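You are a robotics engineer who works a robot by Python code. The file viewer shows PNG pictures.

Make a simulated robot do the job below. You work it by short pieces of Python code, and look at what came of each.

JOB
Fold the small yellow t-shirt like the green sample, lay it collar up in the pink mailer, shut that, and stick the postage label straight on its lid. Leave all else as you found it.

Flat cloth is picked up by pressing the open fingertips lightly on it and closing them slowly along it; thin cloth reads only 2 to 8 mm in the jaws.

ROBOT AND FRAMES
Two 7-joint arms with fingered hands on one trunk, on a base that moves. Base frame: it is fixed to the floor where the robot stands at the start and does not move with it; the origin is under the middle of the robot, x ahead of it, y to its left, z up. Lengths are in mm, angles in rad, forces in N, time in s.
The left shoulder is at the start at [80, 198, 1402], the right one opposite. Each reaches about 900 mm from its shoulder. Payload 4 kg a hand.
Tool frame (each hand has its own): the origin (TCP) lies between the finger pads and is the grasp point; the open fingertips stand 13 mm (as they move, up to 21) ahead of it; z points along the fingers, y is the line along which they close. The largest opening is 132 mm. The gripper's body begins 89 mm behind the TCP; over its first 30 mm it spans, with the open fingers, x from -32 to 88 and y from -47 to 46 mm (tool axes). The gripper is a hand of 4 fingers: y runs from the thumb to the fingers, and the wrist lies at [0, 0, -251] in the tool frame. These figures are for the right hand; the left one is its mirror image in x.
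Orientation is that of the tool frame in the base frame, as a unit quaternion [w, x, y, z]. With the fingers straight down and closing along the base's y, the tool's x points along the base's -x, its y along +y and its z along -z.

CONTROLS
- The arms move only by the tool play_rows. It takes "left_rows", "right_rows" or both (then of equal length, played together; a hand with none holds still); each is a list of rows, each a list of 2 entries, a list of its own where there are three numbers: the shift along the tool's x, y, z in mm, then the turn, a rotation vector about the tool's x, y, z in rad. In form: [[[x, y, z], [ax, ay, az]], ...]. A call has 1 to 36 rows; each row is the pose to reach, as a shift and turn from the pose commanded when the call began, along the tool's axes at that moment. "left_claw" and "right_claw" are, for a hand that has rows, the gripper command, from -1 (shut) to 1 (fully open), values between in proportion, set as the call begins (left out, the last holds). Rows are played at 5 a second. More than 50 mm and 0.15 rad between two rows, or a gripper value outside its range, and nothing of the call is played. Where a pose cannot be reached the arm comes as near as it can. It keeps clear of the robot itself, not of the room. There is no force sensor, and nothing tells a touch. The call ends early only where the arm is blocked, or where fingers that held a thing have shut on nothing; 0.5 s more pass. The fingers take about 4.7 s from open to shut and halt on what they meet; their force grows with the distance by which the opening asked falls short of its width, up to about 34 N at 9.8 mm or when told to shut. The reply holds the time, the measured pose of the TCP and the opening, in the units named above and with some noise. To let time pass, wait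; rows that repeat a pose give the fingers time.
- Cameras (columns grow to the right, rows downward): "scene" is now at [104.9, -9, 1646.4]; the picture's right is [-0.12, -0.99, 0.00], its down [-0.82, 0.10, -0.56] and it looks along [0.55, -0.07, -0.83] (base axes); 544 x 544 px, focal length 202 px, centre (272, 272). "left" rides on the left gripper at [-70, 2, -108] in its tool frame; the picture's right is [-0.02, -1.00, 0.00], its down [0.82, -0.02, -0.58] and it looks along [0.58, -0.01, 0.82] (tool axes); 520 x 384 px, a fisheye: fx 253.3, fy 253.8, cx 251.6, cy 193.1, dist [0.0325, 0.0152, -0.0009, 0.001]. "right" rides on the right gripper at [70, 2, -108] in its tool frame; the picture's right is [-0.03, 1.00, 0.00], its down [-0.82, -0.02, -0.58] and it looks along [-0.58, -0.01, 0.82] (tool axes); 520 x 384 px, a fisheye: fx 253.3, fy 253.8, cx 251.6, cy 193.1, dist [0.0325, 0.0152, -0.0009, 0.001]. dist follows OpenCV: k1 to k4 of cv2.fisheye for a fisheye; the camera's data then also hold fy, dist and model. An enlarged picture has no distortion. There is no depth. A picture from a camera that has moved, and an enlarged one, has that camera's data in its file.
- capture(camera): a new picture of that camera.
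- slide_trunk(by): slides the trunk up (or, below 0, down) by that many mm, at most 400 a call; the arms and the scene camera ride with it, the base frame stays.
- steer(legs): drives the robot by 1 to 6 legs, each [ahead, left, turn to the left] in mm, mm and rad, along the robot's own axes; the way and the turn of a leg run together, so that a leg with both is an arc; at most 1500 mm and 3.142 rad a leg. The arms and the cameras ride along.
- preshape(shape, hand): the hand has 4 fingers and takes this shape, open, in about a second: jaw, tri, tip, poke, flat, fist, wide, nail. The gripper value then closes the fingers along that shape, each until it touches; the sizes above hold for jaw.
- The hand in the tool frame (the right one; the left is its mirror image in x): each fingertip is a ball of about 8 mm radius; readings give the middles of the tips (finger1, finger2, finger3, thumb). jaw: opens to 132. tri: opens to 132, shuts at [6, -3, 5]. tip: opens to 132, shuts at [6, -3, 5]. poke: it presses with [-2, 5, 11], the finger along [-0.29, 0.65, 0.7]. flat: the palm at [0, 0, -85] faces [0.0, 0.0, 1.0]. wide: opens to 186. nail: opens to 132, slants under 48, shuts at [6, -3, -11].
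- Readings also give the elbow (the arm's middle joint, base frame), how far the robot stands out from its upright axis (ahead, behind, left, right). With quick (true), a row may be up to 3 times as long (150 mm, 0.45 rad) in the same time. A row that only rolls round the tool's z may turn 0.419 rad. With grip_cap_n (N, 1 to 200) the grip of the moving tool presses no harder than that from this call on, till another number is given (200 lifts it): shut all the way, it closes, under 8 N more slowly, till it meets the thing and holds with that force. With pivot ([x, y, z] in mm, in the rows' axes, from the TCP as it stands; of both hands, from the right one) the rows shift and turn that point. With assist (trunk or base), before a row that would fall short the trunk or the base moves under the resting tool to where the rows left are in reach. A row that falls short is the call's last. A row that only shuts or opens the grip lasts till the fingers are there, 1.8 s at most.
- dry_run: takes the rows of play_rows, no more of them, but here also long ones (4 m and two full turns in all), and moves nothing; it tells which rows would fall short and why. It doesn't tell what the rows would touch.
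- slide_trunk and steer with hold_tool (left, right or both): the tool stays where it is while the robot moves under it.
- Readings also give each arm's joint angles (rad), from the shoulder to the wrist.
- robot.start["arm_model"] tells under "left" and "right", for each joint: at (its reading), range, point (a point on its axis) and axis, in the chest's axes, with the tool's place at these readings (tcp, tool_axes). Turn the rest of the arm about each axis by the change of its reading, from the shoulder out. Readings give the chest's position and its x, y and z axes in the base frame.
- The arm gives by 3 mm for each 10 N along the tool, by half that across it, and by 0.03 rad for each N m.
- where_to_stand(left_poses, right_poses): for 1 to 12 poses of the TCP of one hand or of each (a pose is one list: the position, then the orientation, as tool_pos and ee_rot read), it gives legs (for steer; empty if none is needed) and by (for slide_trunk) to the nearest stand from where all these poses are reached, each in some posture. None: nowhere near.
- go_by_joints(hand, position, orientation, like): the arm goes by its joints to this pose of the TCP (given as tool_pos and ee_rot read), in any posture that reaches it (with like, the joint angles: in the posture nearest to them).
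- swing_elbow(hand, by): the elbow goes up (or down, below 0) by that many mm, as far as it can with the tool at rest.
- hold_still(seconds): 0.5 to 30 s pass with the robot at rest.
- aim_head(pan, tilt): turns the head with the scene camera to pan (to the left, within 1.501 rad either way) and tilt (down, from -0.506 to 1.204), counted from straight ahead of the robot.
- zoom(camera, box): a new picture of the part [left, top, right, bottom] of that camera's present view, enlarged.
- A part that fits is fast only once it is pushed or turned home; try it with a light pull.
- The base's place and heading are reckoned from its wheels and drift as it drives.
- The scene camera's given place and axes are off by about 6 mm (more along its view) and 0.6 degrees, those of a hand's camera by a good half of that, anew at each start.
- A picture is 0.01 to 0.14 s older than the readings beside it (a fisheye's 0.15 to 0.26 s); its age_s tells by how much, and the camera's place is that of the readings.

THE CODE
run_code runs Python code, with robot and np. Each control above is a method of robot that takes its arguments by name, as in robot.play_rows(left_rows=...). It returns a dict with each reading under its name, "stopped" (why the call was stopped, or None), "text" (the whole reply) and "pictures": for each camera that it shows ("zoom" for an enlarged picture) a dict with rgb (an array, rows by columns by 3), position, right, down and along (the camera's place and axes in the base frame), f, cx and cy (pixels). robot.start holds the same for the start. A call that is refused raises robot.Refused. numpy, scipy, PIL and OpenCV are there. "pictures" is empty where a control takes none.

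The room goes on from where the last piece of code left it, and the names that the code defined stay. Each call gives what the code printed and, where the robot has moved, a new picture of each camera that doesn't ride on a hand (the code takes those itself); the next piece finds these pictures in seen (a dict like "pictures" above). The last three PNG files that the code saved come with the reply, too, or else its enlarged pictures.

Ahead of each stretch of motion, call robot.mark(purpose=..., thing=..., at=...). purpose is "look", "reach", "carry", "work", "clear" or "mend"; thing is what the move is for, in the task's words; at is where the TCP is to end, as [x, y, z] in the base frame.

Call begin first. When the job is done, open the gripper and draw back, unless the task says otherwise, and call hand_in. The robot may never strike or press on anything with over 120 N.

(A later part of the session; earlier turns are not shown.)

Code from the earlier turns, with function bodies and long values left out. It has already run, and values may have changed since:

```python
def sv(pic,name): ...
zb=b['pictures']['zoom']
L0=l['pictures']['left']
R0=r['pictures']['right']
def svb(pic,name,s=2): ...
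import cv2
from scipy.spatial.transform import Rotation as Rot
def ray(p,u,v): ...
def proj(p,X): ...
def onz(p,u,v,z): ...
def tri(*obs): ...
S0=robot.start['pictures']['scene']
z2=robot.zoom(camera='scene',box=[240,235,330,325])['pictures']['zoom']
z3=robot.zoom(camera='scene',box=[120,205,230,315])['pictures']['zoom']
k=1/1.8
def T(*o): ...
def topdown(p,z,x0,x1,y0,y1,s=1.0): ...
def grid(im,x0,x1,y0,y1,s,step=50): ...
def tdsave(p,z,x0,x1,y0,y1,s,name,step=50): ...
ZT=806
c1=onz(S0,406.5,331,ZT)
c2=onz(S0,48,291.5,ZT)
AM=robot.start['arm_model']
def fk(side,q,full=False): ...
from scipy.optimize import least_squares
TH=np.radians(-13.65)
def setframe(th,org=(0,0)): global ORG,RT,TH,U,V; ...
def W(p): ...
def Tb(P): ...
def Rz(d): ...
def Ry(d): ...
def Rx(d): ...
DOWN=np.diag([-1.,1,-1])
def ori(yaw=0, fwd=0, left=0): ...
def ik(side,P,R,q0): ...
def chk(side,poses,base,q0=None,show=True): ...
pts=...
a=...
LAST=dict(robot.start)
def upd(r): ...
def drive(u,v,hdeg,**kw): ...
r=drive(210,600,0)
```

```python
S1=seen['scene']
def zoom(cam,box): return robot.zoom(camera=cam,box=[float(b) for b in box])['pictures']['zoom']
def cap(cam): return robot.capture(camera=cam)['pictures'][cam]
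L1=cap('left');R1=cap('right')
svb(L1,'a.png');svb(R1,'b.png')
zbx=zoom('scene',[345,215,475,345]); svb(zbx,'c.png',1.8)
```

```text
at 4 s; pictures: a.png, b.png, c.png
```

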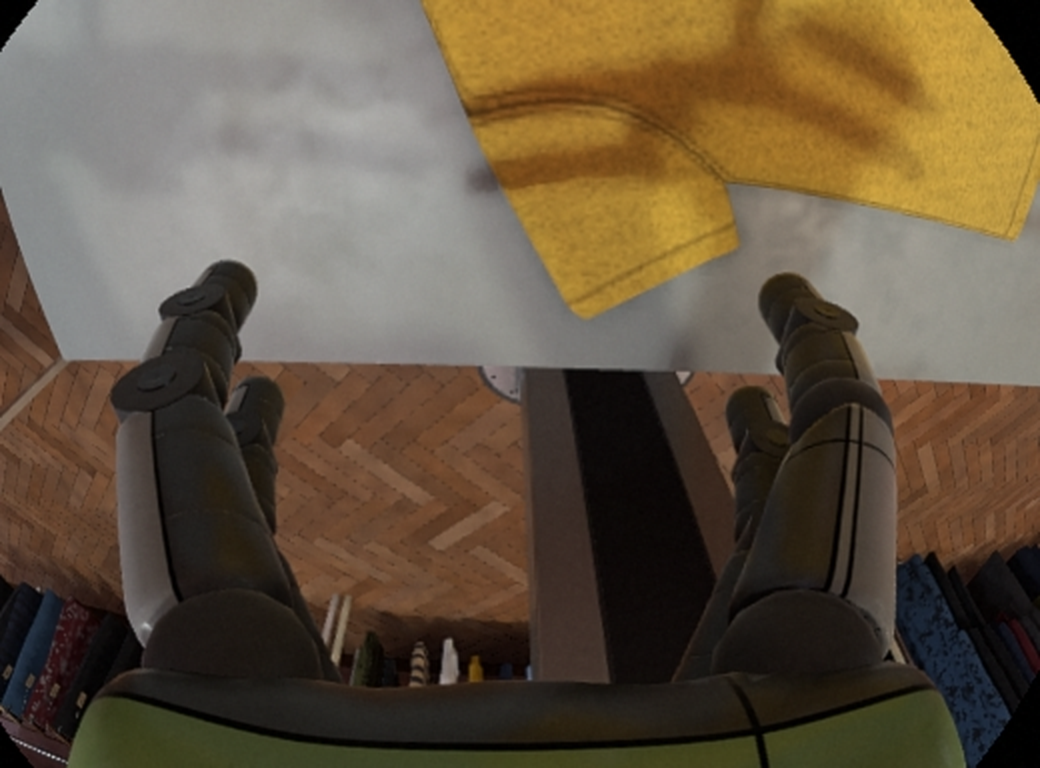

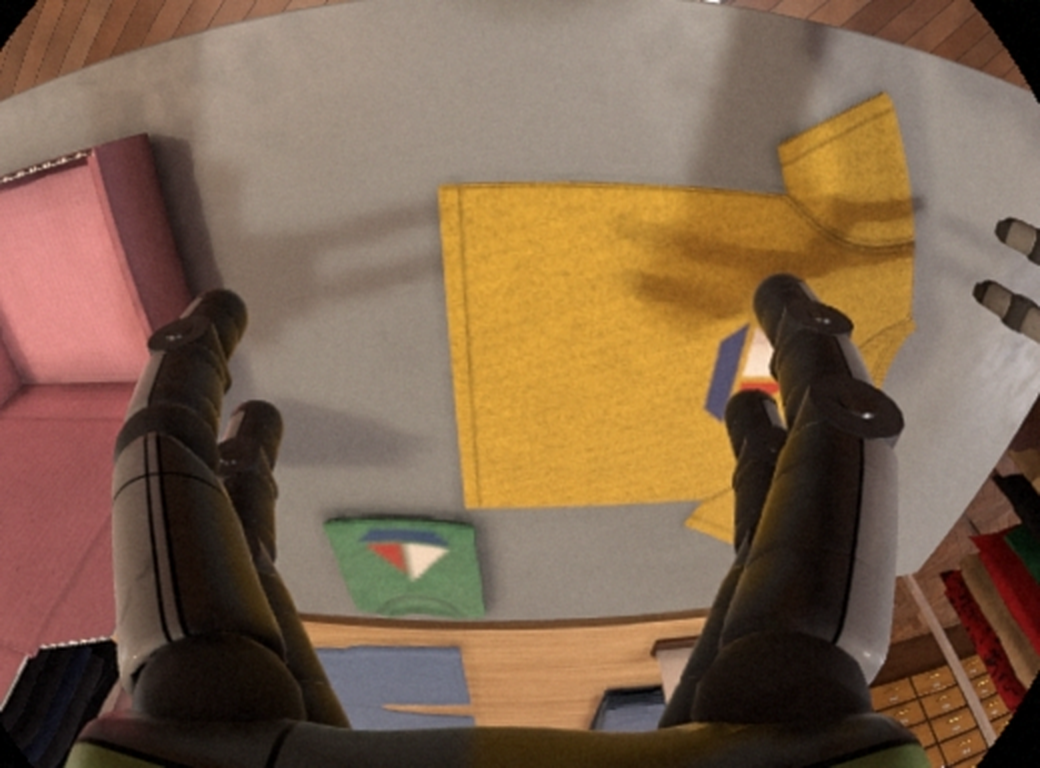

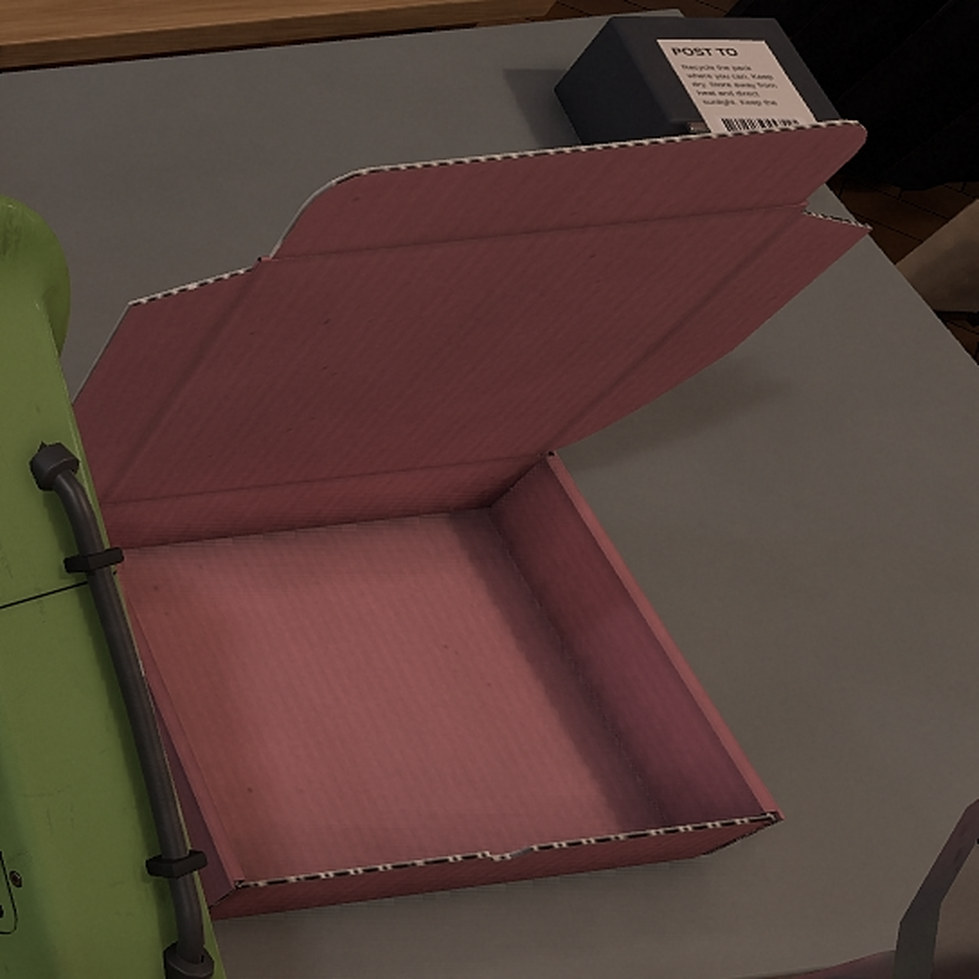

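```python
def TT(*o):
    X,e=tri(*o); return Tb(X),e
print('sleeve tip',TT((L1,586/2,319/2),(R1,885/2,92/2)))
print('sleeve 2',TT((L1,738/2,245/2),(R1,778/2,147/2)))
print('pit',TT((L1,730/2,183/2),(R1,785/2,194/2)))
print('hemN',TT((L1,1017/2,240/2),(R1,439/2,186/2)))
print('sh',TT((L1,468/2,114/2),(R1,914/2,245/2)))
print('lid L corner',TT((zb,162,129),(zbx,262*k,260*k)))
print('lid R corner',TT((zb,426,151),(zbx,803*k,207*k)))
print('wing L tip',TT((zb,111,144),(zbx,129*k,303*k)))
print('wing R tip',TT((zb,475,172),(zbx,871*k,230*k)))
print('FL top',TT((z2,100*k,642*k),(zbx,238*k,885*k)))
print('notchL',TT((z2,438*k,680*k),(zbx,488*k,853*k)))
print('dot',TT((z2,284*k,591*k),(zbx,249*k,790*k)))
def topdown(p,z,x0,x1,y0,y1,s=1.0):
    xs=np.arange(x1,x0,-1/s); ys=np.arange(y1,y0,-1/s)
    X,Y=np.meshgrid(xs,ys,indexing='ij'); P=np.stack([X,Y,np.full_like(X,z)],-1)@RT.T+ORG-p['position']
    x,y,zz=P@p['right'],P@p['down'],P@p['along']
    if p.get('model')=='fisheye':
        r=np.hypot(x,y); t=np.arctan2(r,zz); kk=p['dist']
        td=t*(1+kk[0]*t**2+kk[1]*t**4+kk[2]*t**6+kk[3]*t**8)
        u=p['cx']+p['f']*td*x/r; v=p['cy']+p['fy']*td*y/r
    else:
        u=p['cx']+p['f']*x/zz; v=p['cy']+p['f']*y/zz
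    return cv2.remap(p['rgb'],u.astype(np.float32),v.astype(np.float32),cv2.INTER_CUBIC)
def zoomat(cam,pt,half):
    p=cap(cam); c=proj(p,W(pt)); H,Wd=p['rgb'].shape[:2]
    x0=min(max(c[0]-half,0),Wd-2*half); y0=min(max(c[1]-half,0),H-2*half)
    return zoom(cam,[x0,y0,x0+2*half,y0+2*half])
zgs=zoom('right',[150,225,260,335]); tdsave(zgs,818,880,1180,150,450,3,'a.png',20); svb(zgs,'c.png',1.5)
zs1=zoom('scene',[195,220,345,370]); tdsave(zs1,808,420,1150,200,950,1.3,'b.png',50)
```

```text
sleeve tip (array([485.4, 727.1, 805.1]), [0.6, 0.6])
sleeve 2 (array([540.3, 637.8, 804.4]), [0.0, 0.0])
pit (array([576.6, 650.6, 803.5]), [0.5, 0.5])
hemN (array([575.9, 388.3, 803.8]), [1.7, 1.7])
sh (array([606.5, 797.6, 805.7]), [0.9, 0.9])
lid L corner (array([ 730.1,  150.5, 1093.7]), [3.0, 3.0])
lid R corner (array([ 726.6, -120.6, 1095.4]), [2.8, 2.8])
wing L tip (array([ 729.7,  206.8, 1069.1]), [4.2, 4.2])
wing R tip (array([ 726.1, -175.4, 1072.2]), [2.2, 2.2])
FL top (array([502.5, 160.5, 868.7]), [3.8, 3.8])
notchL (array([501.6,  25.2, 868.4]), [3.8, 3.8])
dot (array([568.7,  96.9, 805.8]), [4.1, 4.1])
at 4 s; pictures: a.png, c.png, b.png
```

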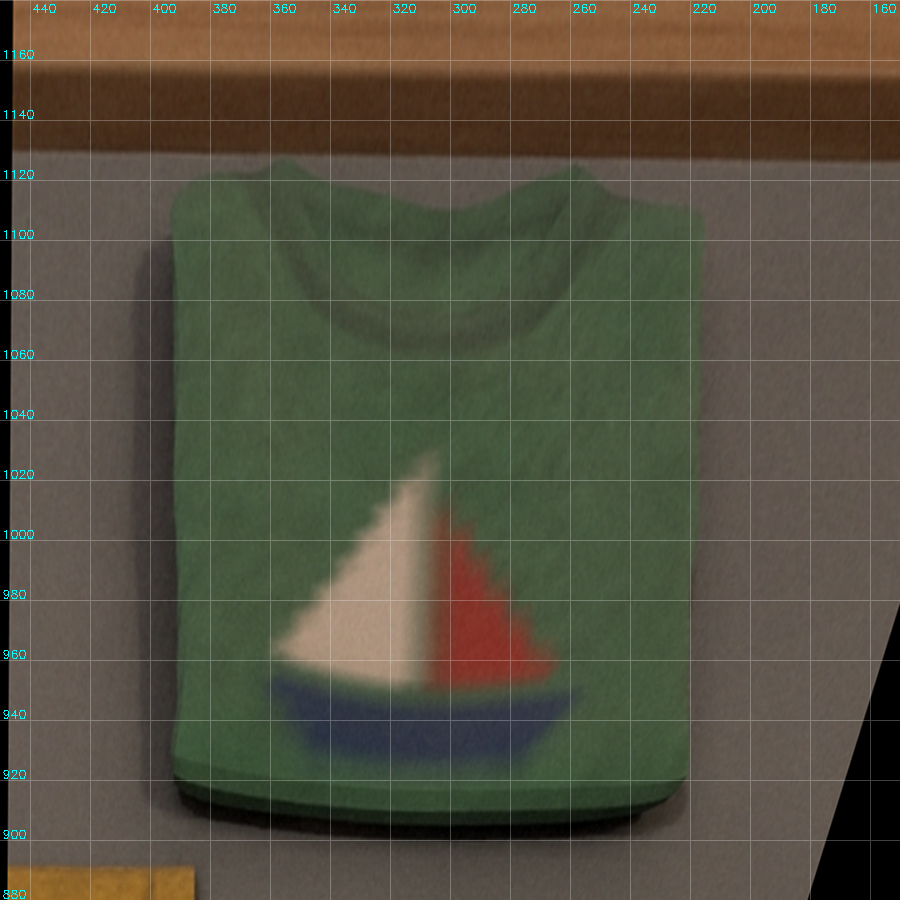

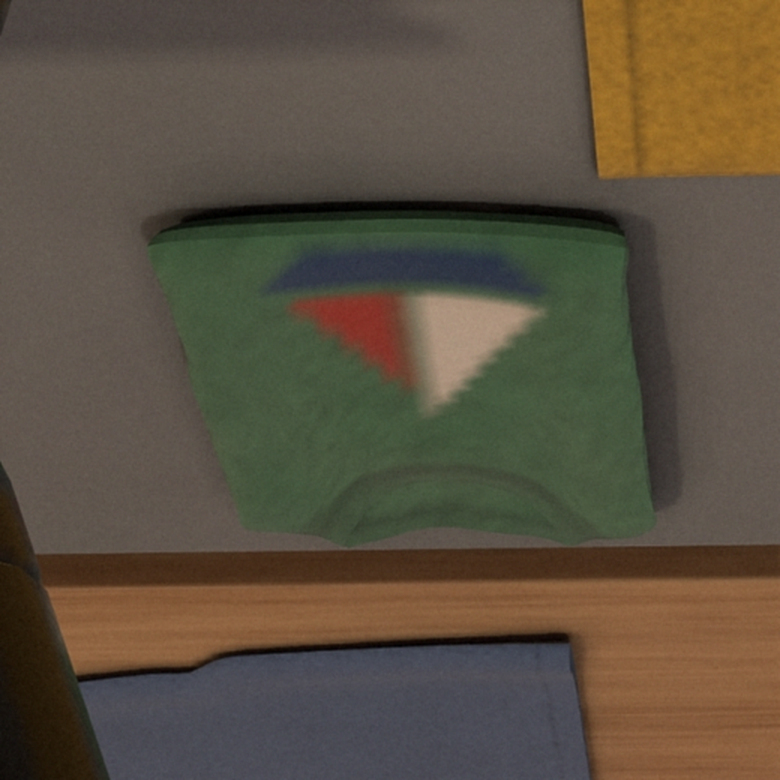

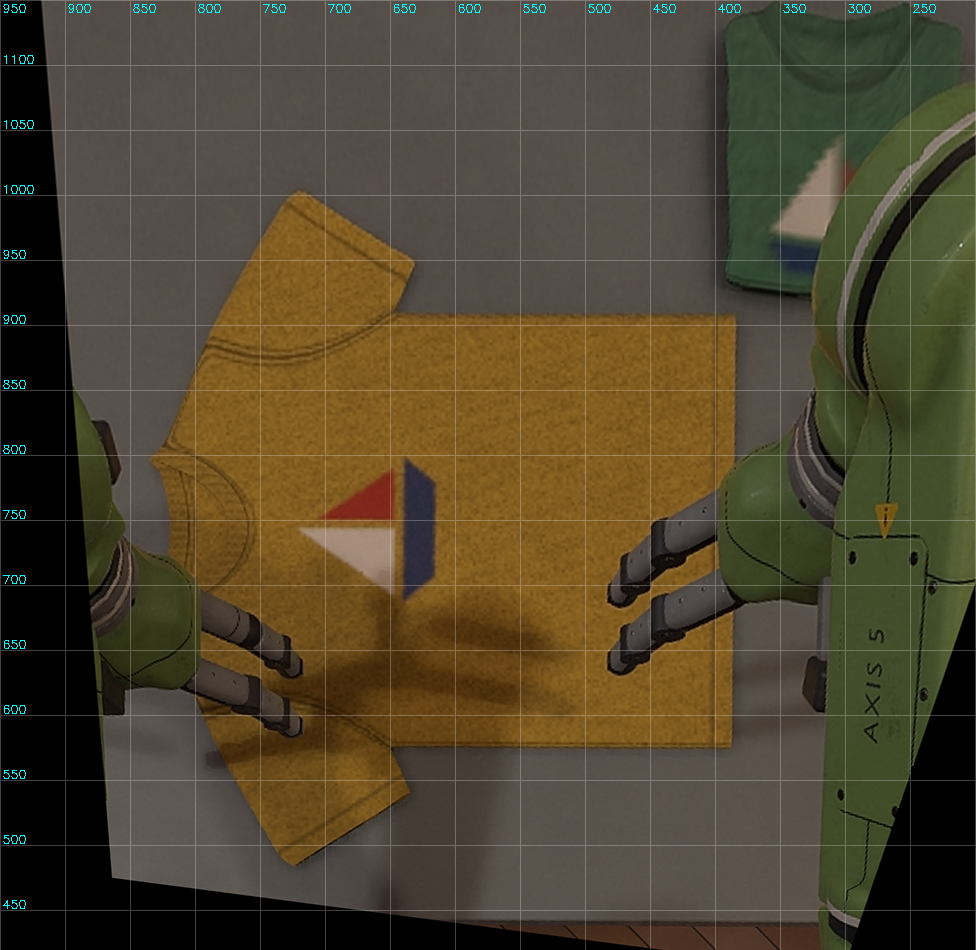

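```python
from scipy.spatial.transform import Slerp
from scipy.interpolate import PchipInterpolator
def q2R(q): return Rot.from_quat([q[1],q[2],q[3],q[0]]).as_matrix()
def meas(s): return Tb(LAST[s+'_tool_pos']),RT.T@q2R(LAST[s+'_ee_rot'])
CMD={}
def sync(*ss):
    for s in (ss or ('left','right')): CMD[s]=meas(s)
def claw(o): return float(np.clip(o/66.-1,-1,1))
def dense(s,wps,N=40):
    P=[CMD[s][0]]+[np.array(w[0],float) for w in wps]; Rs=[CMD[s][1]]
    for w in wps: Rs.append(Rs[-1] if w[1] is None else w[1])
    return np.array(P),Rot.from_matrix(np.array(Rs))
def plan(paths,step=35,ang=0.12,n=None,ease=True,smooth=True):
    # paths: side -> list of (pos,R); same number of waypoints for both
    D={s:dense(s,w) for s,w in paths.items()}; m=len(next(iter(paths.values())))
    seg=np.zeros(m)
    for s,(P,R) in D.items():
        d=np.linalg.norm(np.diff(P,axis=0),axis=1)/step; a=(R[1:]*R[:-1].inv()).magnitude()/ang
        seg=np.maximum(seg,np.maximum(d,a))
    seg=np.maximum(seg,1e-3); t=np.r_[0,np.cumsum(seg)]
    nn=n or max(1,int(np.ceil(t[-1]*(1.15 if ease else 1))))
    x=np.arange(1,nn+1)/nn
    if ease and nn>3:
        xx=np.linspace(0,1,400); w=min(0.25,2.0/nn); sp=np.minimum(1,0.35+0.65*np.minimum(xx,1-xx)/w); c=np.cumsum(sp); c=(c-c[0])/(c[-1]-c[0]); x=np.interp(x,xx,c)
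    ts=np.clip(x*t[-1],0,t[-1]); out={}
    for s,(P,R) in D.items():
        Pi=PchipInterpolator(t,P)(ts) if (smooth and m>1) else np.array([np.interp(ts,t,P[:,i]) for i in range(3)]).T
        out[s]=list(zip(Pi,Slerp(t,R)(ts).as_matrix()))
    return out
def rows_of(s,poses):
    p0,R0_=CMD[s]
    return [[[float(x) for x in R0_.T@(p-p0)],[float(x) for x in Rot.from_matrix(R0_.T@R).as_rotvec()]] for p,R in poses]
def status():
    for s in('left','right'):
        p,R=meas(s); print(s,'at',p,'d',p-CMD[s][0],'ang %.1f'%np.degrees(Rot.from_matrix(R@CMD[s][1].T).magnitude()),'open',LAST[s+'_opening'],'tips',LAST[s+'_fingertips'],'q',LAST[s+'_joint angles'])
def play(pl,lo=None,ro=None,quiet=False,**kw):
    n=len(next(iter(pl.values())))
    for i in range(0,n,36):
        a={s+'_rows':rows_of(s,v[i:i+36]) for s,v in pl.items()}
        if lo is not None and 'left' in pl: a['left_claw']=claw(lo)
        if ro is not None and 'right' in pl: a['right_claw']=claw(ro)
        r=upd(robot.play_rows(**a,**kw))
        for s,v in pl.items(): CMD[s]=v[i:i+36][-1]
        extra=[l for l in r['text'].split('\n') if l.split(':')[0] not in r]
        if extra: print('NOTE',extra)
        if r['stopped']:
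            print('STOPPED',r['stopped']); status(); sync(*pl.keys()); raise RuntimeError('stopped')
    if not quiet: print('t',r['clock'],'rows',n); status()
    return r
def go(L=None,R=None,lo=None,ro=None,step=35,ang=0.12,n=None,ease=True,smooth=True,**kw):
    paths={}
    if L is not None: paths['left']=L
    if R is not None: paths['right']=R
    return play(plan(paths,step,ang,n,ease,smooth),lo,ro,**kw)
def dry(L=None,R=None,**kw):
    paths={}
    if L is not None: paths['left']=L
    if R is not None: paths['right']=R
    pl=plan(paths,**kw); n=len(next(iter(pl.values())))
    idx=np.unique(np.linspace(0,n-1,min(n,36)).round().astype(int))
    r=robot.dry_run(**{s+'_rows':rows_of(s,[v[i] for i in idx]) for s,v in pl.items()}); print(n,r['text'])
def mark(p,t,at): robot.mark(purpose=p,thing=t,at=[float(x) for x in W(at)])
mark('reach','yellow t-shirt',[834,780,815])
r=upd(robot.slide_trunk(by=-80)); sync(); status()
Lp=[((834,780,860),ori(90))]; Rp=[((834,418,860),ori(90))]
dry(Lp,Rp)
```

```text
left at [560.  779.6 892.3] d [0. 0. 0.] ang 0.0 open 132.0 tips [[-18.1, 74.5, 5.1], [17.9, 73.8, 5.7], [18.2, -74.4, 5.2], [-17.1, -74.1, 5.5]] q [-0.065, -0.927, 1.314, 1.506, 2.21, 2.431, -2.438]
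right at [566.7 435.9 976.6] d [0. 0. 0.] ang 0.0 open 132.0 tips [[18.4, 73.7, 5.2], [-17.5, 74.0, 5.2], [-17.6, -73.4, 4.7], [17.6, -75.0, 4.9]] q [-0.126, -0.979, 1.607, 1.436, 1.831, 2.876, 0.387]
16 every row is in reach
left fingertips at the last pose, as now bent (base frame): [[926.0, 596.0, 855.0], [918.0, 561.0, 855.0], [1062.0, 526.0, 855.0], [1070.0, 561.0, 855.0]]
right fingertips at the last pose, as now bent (base frame): [[832.0, 209.0, 855.0], [840.0, 244.0, 855.0], [984.0, 209.0, 855.0], [975.0, 174.0, 855.0]]
at 5 s; pictures: scene
```

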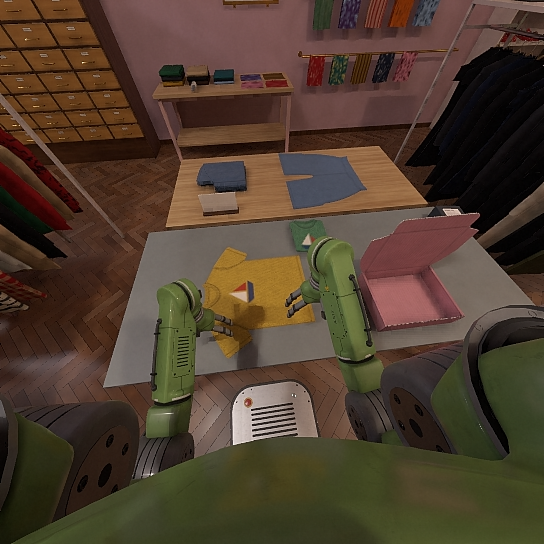

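```python
go(Lp,Rp,lo=56,ro=56)
L2=cap('left');R2=cap('right')
svb(L2,'a.png');svb(R2,'b.png')
```

```text
t 9.5 rows 16
left at [834.  779.9 859.7] d [-0.  -0.1 -0.3] ang 0.2 open 55.1 tips [[-18.3, 36.0, 5.6], [17.6, 35.3, 4.4], [17.8, -36.7, 4.8], [-18.5, -35.3, 4.7]] q [-0.026, 0.44, 0.469, 0.831, 2.398, 2.152, -0.714]
right at [833.3 417.2 859.2] d [-0.7 -0.8 -0.8] ang 0.2 open 55.6 tips [[17.9, 35.5, 4.2], [-18.1, 35.7, 5.2], [-17.9, -35.9, 5.0], [17.7, -35.3, 5.6]] q [-0.035, 0.382, 0.737, 0.52, 2.473, 2.007, -0.637]
at 10 s; pictures: scene, a.png, b.png
```

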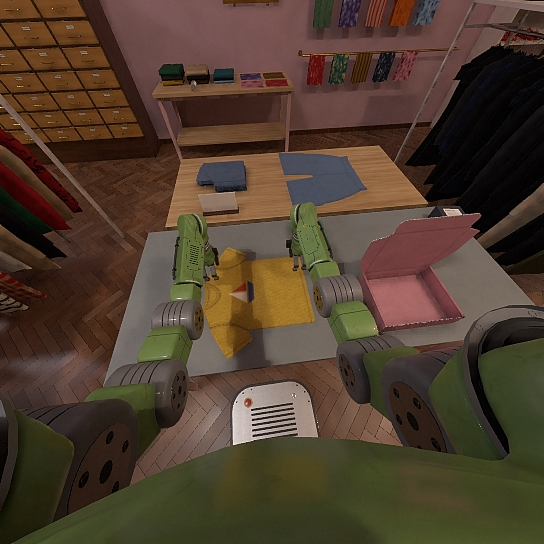

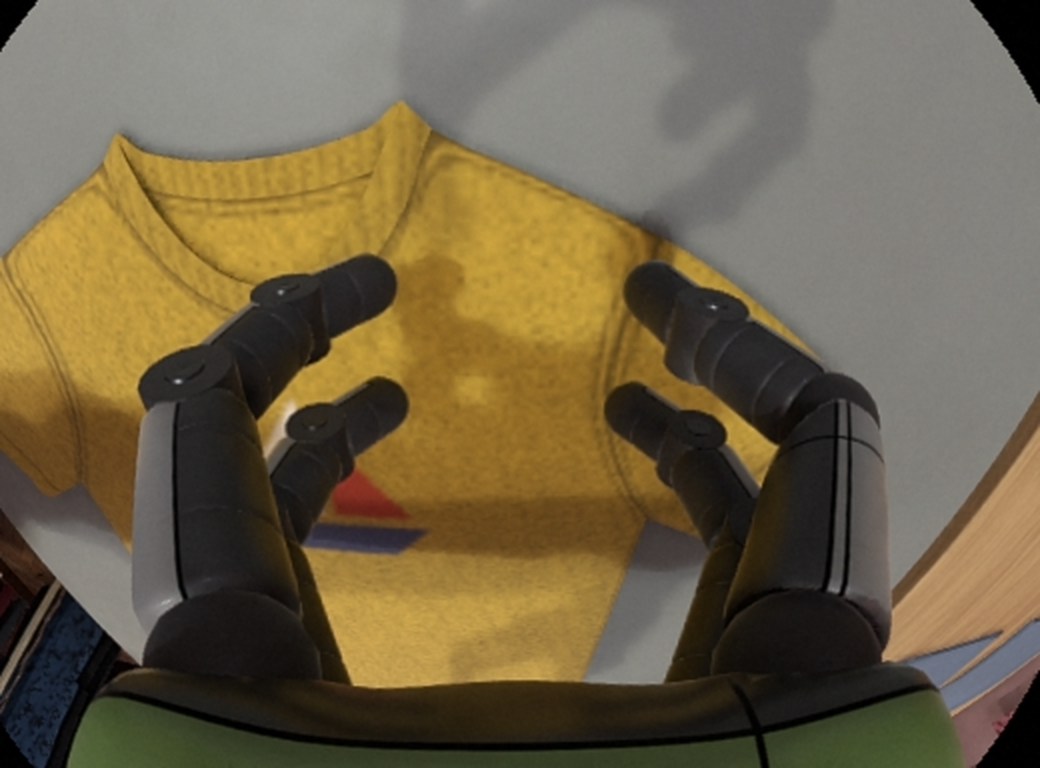

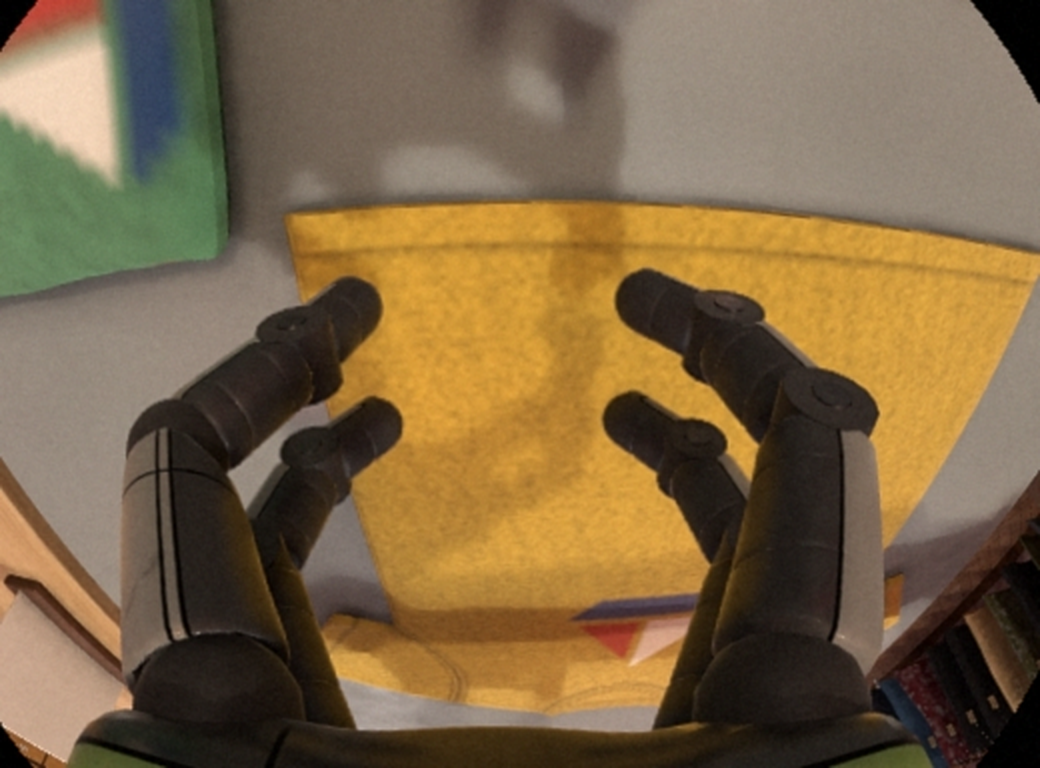

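```python
h=.5
print('hemF',TT((R2,286*h,215*h),(R1,466*h,508*h)))
print('pitF',TT((R2,393*h,628*h),(L2,647*h,521*h)))
print('hull F',TT((R2,572*h,618*h),(L2,428*h,530*h),(R1,724*h,422*h)))
print('red F',TT((R2,581*h,624*h),(L2,413*h,519*h)))
print('pitN',TT((L2,80*h,485*h),(L1,730*h,183*h),(R1,785*h,194*h)))
print('slN2',TT((L2,52*h,497*h),(L1,738*h,245*h),(R1,778*h,147*h),(R2,902*h,575*h)))
print('neckN',TT((L2,119*h,133*h),(R1,915*h,325*h)))
print('sample corner',TT((R2,218*h,258*h),(zgs,626/1.5,247/1.5)))
print('sample sail',TT((R2,122*h,188*h),(zgs,547/1.5,311/1.5)))
# dense match of the cloth texture between the two cameras
def best_z(pa,pb,u0,u1,v0,v1,zs):
    out=[]
    for z in zs:
        A=cv2.cvtColor(topdown(pa,z,u0,u1,v0,v1,2),cv2.COLOR_RGB2GRAY).astype(np.float32);B=cv2.cvtColor(topdown(pb,z,u0,u1,v0,v1,2),cv2.COLOR_RGB2GRAY).astype(np.float32)
        A=cv2.GaussianBlur(A,(0,0),2)-cv2.GaussianBlur(A,(0,0),8);B=cv2.GaussianBlur(B,(0,0),2)-cv2.GaussianBlur(B,(0,0),8)
        out.append(float((A*B).sum()/np.sqrt((A*A).sum()*(B*B).sum())))
    return out
tdsave(L2,804,640,1020,600,900,2.5,'a.png',20); tdsave(R2,804,640,1020,300,600,2.5,'b.png',20)
```

```text
hemF (array([902.9, 385.6, 808.3]), [2.0, 2.0])
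pitF (array([911.6, 653.4, 806.1]), [0.9, 0.9])
hull F (array([797.3, 642.3, 804.5]), [2.3, 1.8, 1.0])
red F (array([790.2, 652.1, 804.5]), [1.8, 1.8])
pitN (array([576.2, 651.5, 802.8]), [1.7, 1.5, 0.3])
slN2 (array([540.6, 638.9, 806.3]), [1.3, 0.4, 1.9, 2.3])
neckN (array([691.8, 841.7, 798.8]), [0.0, 0.0])
sample corner (array([924.1, 393.9, 822.6]), [1.4, 1.4])
sample sail (array([948.1, 364.2, 830.6]), [1.2, 1.2])
at 10 s; pictures: a.png, b.png
```

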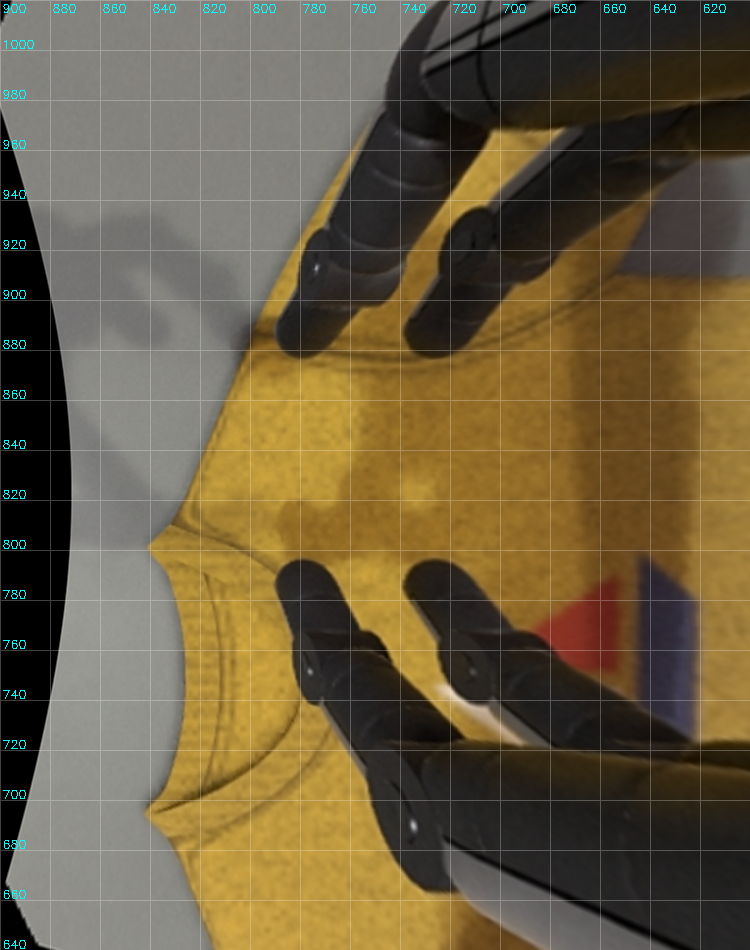

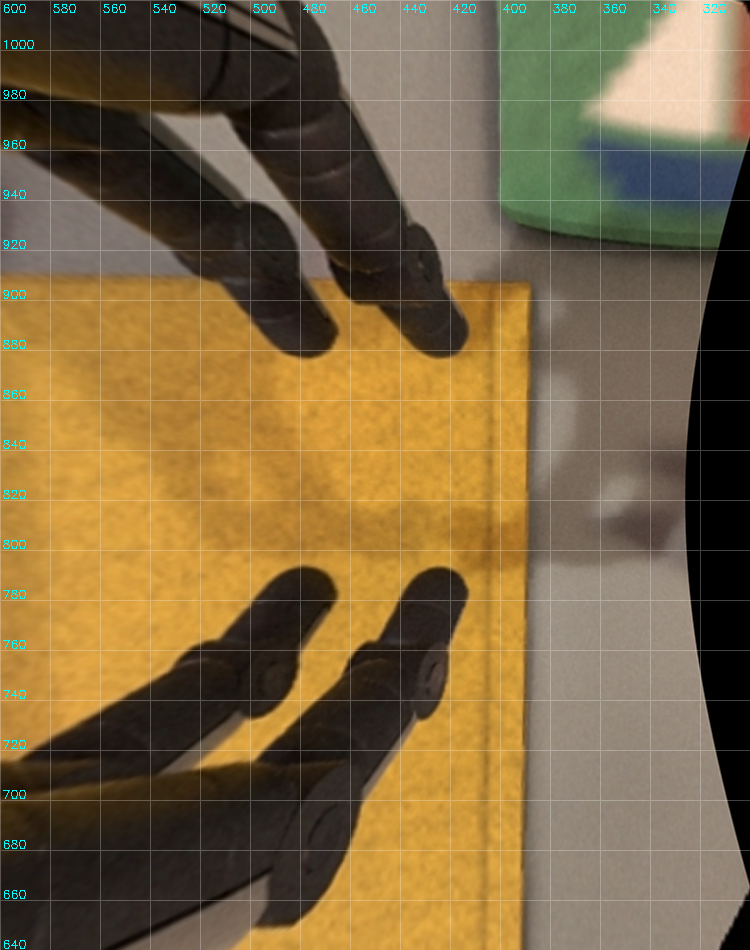

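```python
go([((833,784,814.5),None)],[((833,419,814.5),None)],step=14)
L3=cap('left');R3=cap('right')
svb(L3,'a.png');svb(R3,'b.png')
```

```text
t 10.8 rows 4
left at [832.5 783.7 815.9] d [-0.5 -0.3  1.4] ang 0.2 open 55.1 tips [[-18.1, 35.3, 5.2], [18.0, 35.1, 5.0], [17.8, -36.7, 4.8], [-18.5, -35.3, 4.7]] q [-0.017, 0.482, 0.347, 0.792, 2.498, 1.976, -0.623]
right at [832.7 418.8 816.3] d [-0.3 -0.2  1.8] ang 0.2 open 55.9 tips [[17.9, 35.5, 4.2], [-18.1, 35.7, 5.2], [-17.9, -35.9, 5.0], [17.7, -35.3, 5.6]] q [-0.038, 0.438, 0.588, 0.51, 2.55, 1.857, -0.557]
at 11 s; pictures: scene, a.png, b.png
```

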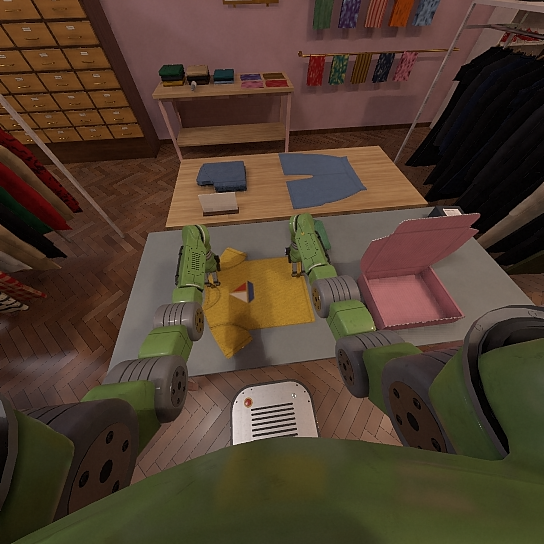

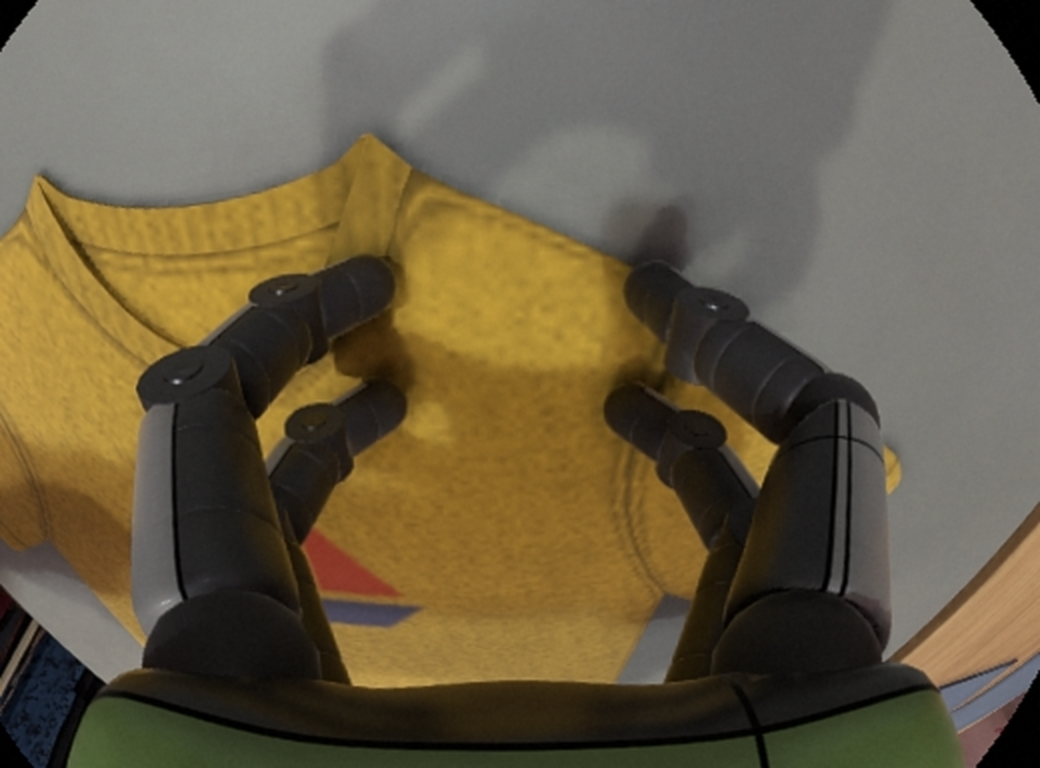

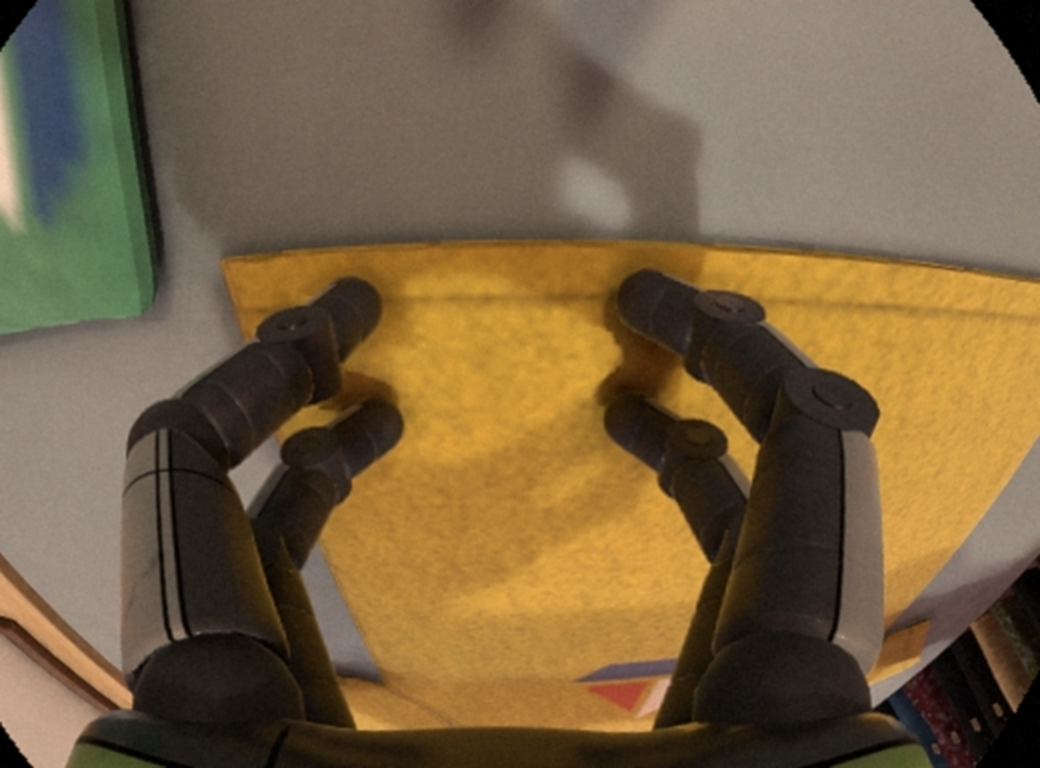

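```python
def hold(n=1,lo=None,ro=None,sides=None,**kw):
    ss=sides or [s for s,o in(('left',lo),('right',ro)) if o is not None]
    return play({s:[CMD[s]]*n for s in ss},lo,ro,**kw)
mark('work','yellow t-shirt',[833,784,815])
hold(2,lo=0,ro=0)
L3=cap('left');R3=cap('right')
svb(L3,'a.png');svb(R3,'b.png')
```

```text
t 14.1 rows 2
left at [833.1 783.5 816. ] d [ 0.1 -0.5  1.5] ang 0.5 open 0.0 tips [[-18.0, 14.3, 5.0], [17.6, 10.2, 5.8], [17.8, -7.4, 4.5], [-19.0, -2.7, 4.7]] q [-0.017, 0.483, 0.349, 0.792, 2.498, 1.976, -0.625]
right at [833.3 419.1 816.5] d [0.3 0.1 2. ] ang 0.2 open 0.0 tips [[17.3, 13.1, 4.1], [-18.2, 8.6, 4.9], [-17.5, -7.9, 6.3], [18.3, -4.8, 4.5]] q [-0.037, 0.436, 0.59, 0.511, 2.55, 1.857, -0.557]
at 14 s; pictures: scene, a.png, b.png
```

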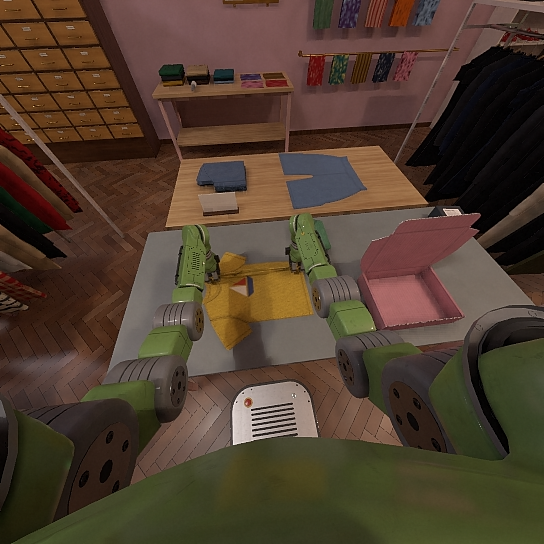

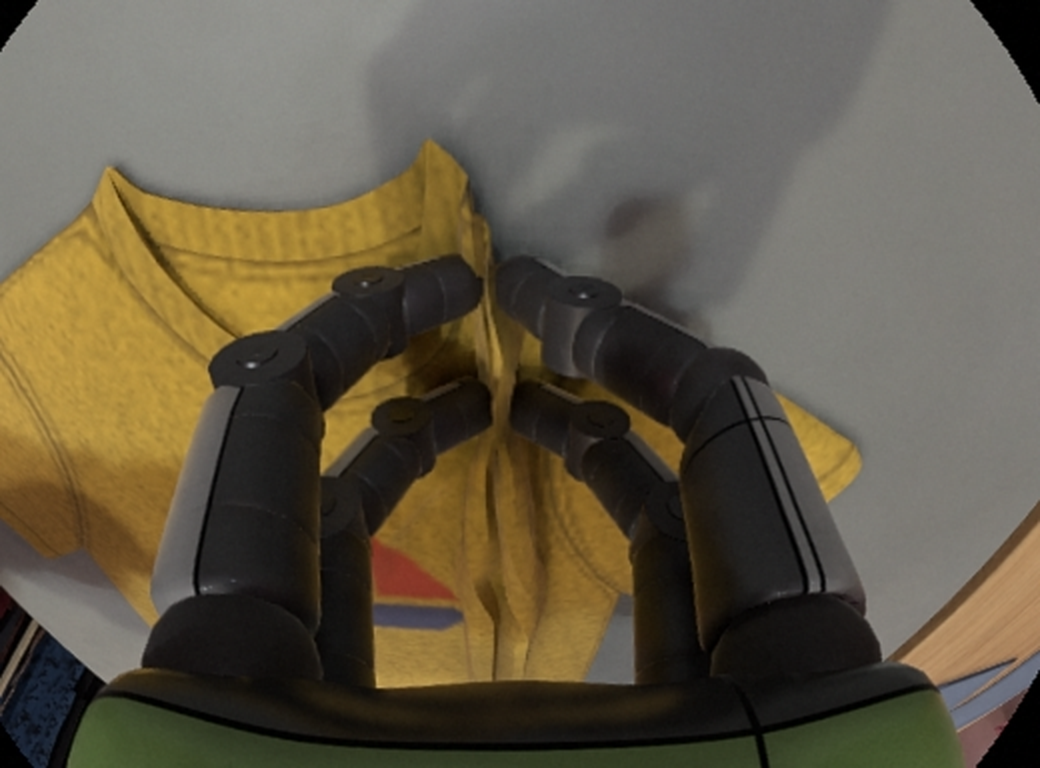

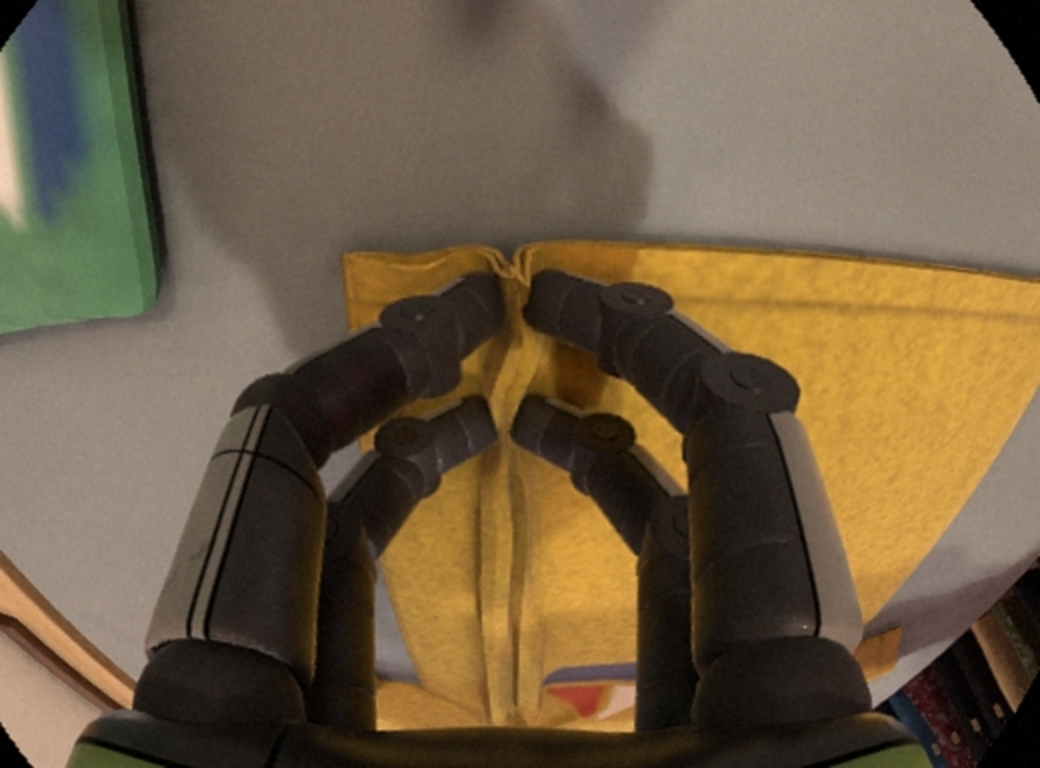

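```python
go([((833,785,860),ori(90)),((840,786,960),ori(90,12))],[((833,419,860),ori(90)),((840,419,960),ori(90,12))],step=22)
L3=cap('left');R3=cap('right')
svb(L3,'a.png',1.5);svb(R3,'b.png',1.5)
svb(zoom('scene',[170,200,350,380]),'c.png',1.6)
```

```text
t 16.1 rows 8
left at [839.3 785.7 960.4] d [-0.7 -0.3  0.4] ang 0.3 open 0.0 tips [[-18.0, 14.3, 5.0], [18.2, 9.4, 5.6], [17.8, -7.4, 4.5], [-19.0, -2.7, 4.7]] q [-0.017, 0.264, 0.691, 1.108, 2.262, 2.354, -0.857]
right at [839.2 419.2 959.4] d [-0.8  0.2 -0.6] ang 0.2 open 0.0 tips [[18.4, 12.2, 5.4], [-19.0, 7.9, 5.1], [-17.5, -7.9, 6.3], [18.2, -4.9, 4.9]] q [-0.042, 0.134, 1.079, 0.717, 2.396, 2.131, -0.705]
at 17 s; pictures: scene, a.png, b.png, c.png
```

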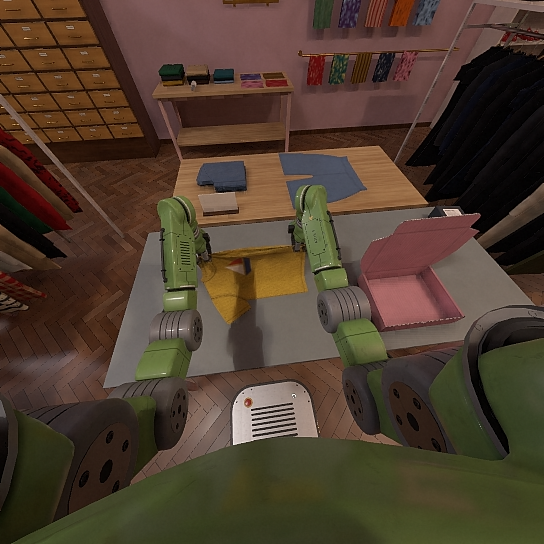

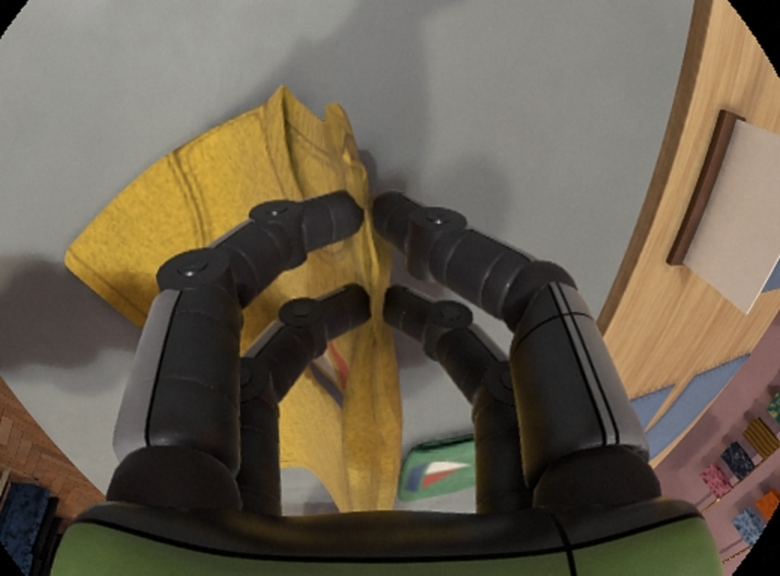

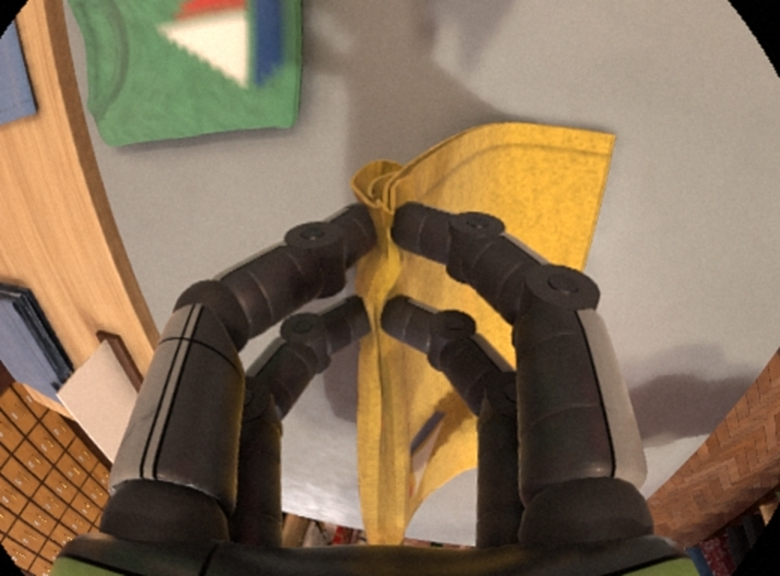

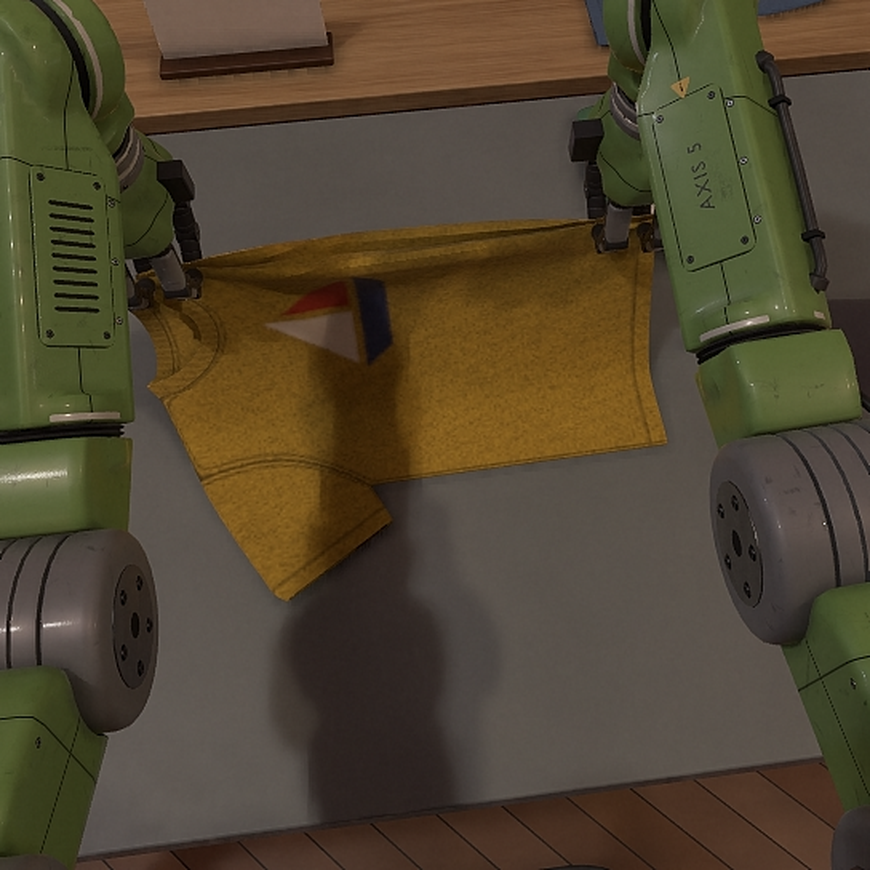

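```python
Lp=[((905,786,1160),ori(90,32))];Rp=[((905,419,1160),ori(90,32))]
dry(Lp,Rp,step=25)
go(Lp,Rp,step=25)
L3=cap('left');R3=cap('right')
svb(L3,'a.png',1.5);svb(R3,'b.png',1.5)
svb(zoom('scene',[170,160,350,340]),'c.png',1.6)
```

```text
10 every row is in reach
left fingertips at the last pose, as now bent (base frame): [[1060.0, 570.0, 1148.0], [1054.0, 534.0, 1151.0], [1068.0, 531.0, 1160.0], [1074.0, 567.0, 1157.0]]
right fingertips at the last pose, as now bent (base frame): [[966.0, 178.0, 1149.0], [977.0, 212.0, 1151.0], [991.0, 209.0, 1159.0], [980.0, 174.0, 1158.0]]
t 19.5 rows 10
left at [ 904.6  786.  1159.5] d [-0.4 -0.  -0.5] ang 0.2 open 0.0 tips [[-17.9, 12.7, 4.3], [18.2, 9.4, 5.6], [17.5, -7.1, 5.9], [-19.0, -2.7, 4.7]] q [-0.021, 0.447, 0.873, 1.112, 2.224, 2.386, -0.878]
right at [ 903.9  419.5 1159.1] d [-1.1  0.5 -0.9] ang 0.3 open 0.0 tips [[18.4, 12.2, 5.4], [-19.0, 7.9, 5.1], [-17.5, -7.9, 6.3], [18.2, -4.9, 4.9]] q [-0.04, 0.321, 1.241, 0.731, 2.377, 2.157, -0.728]
at 20 s; pictures: scene, a.png, b.png, c.png
```

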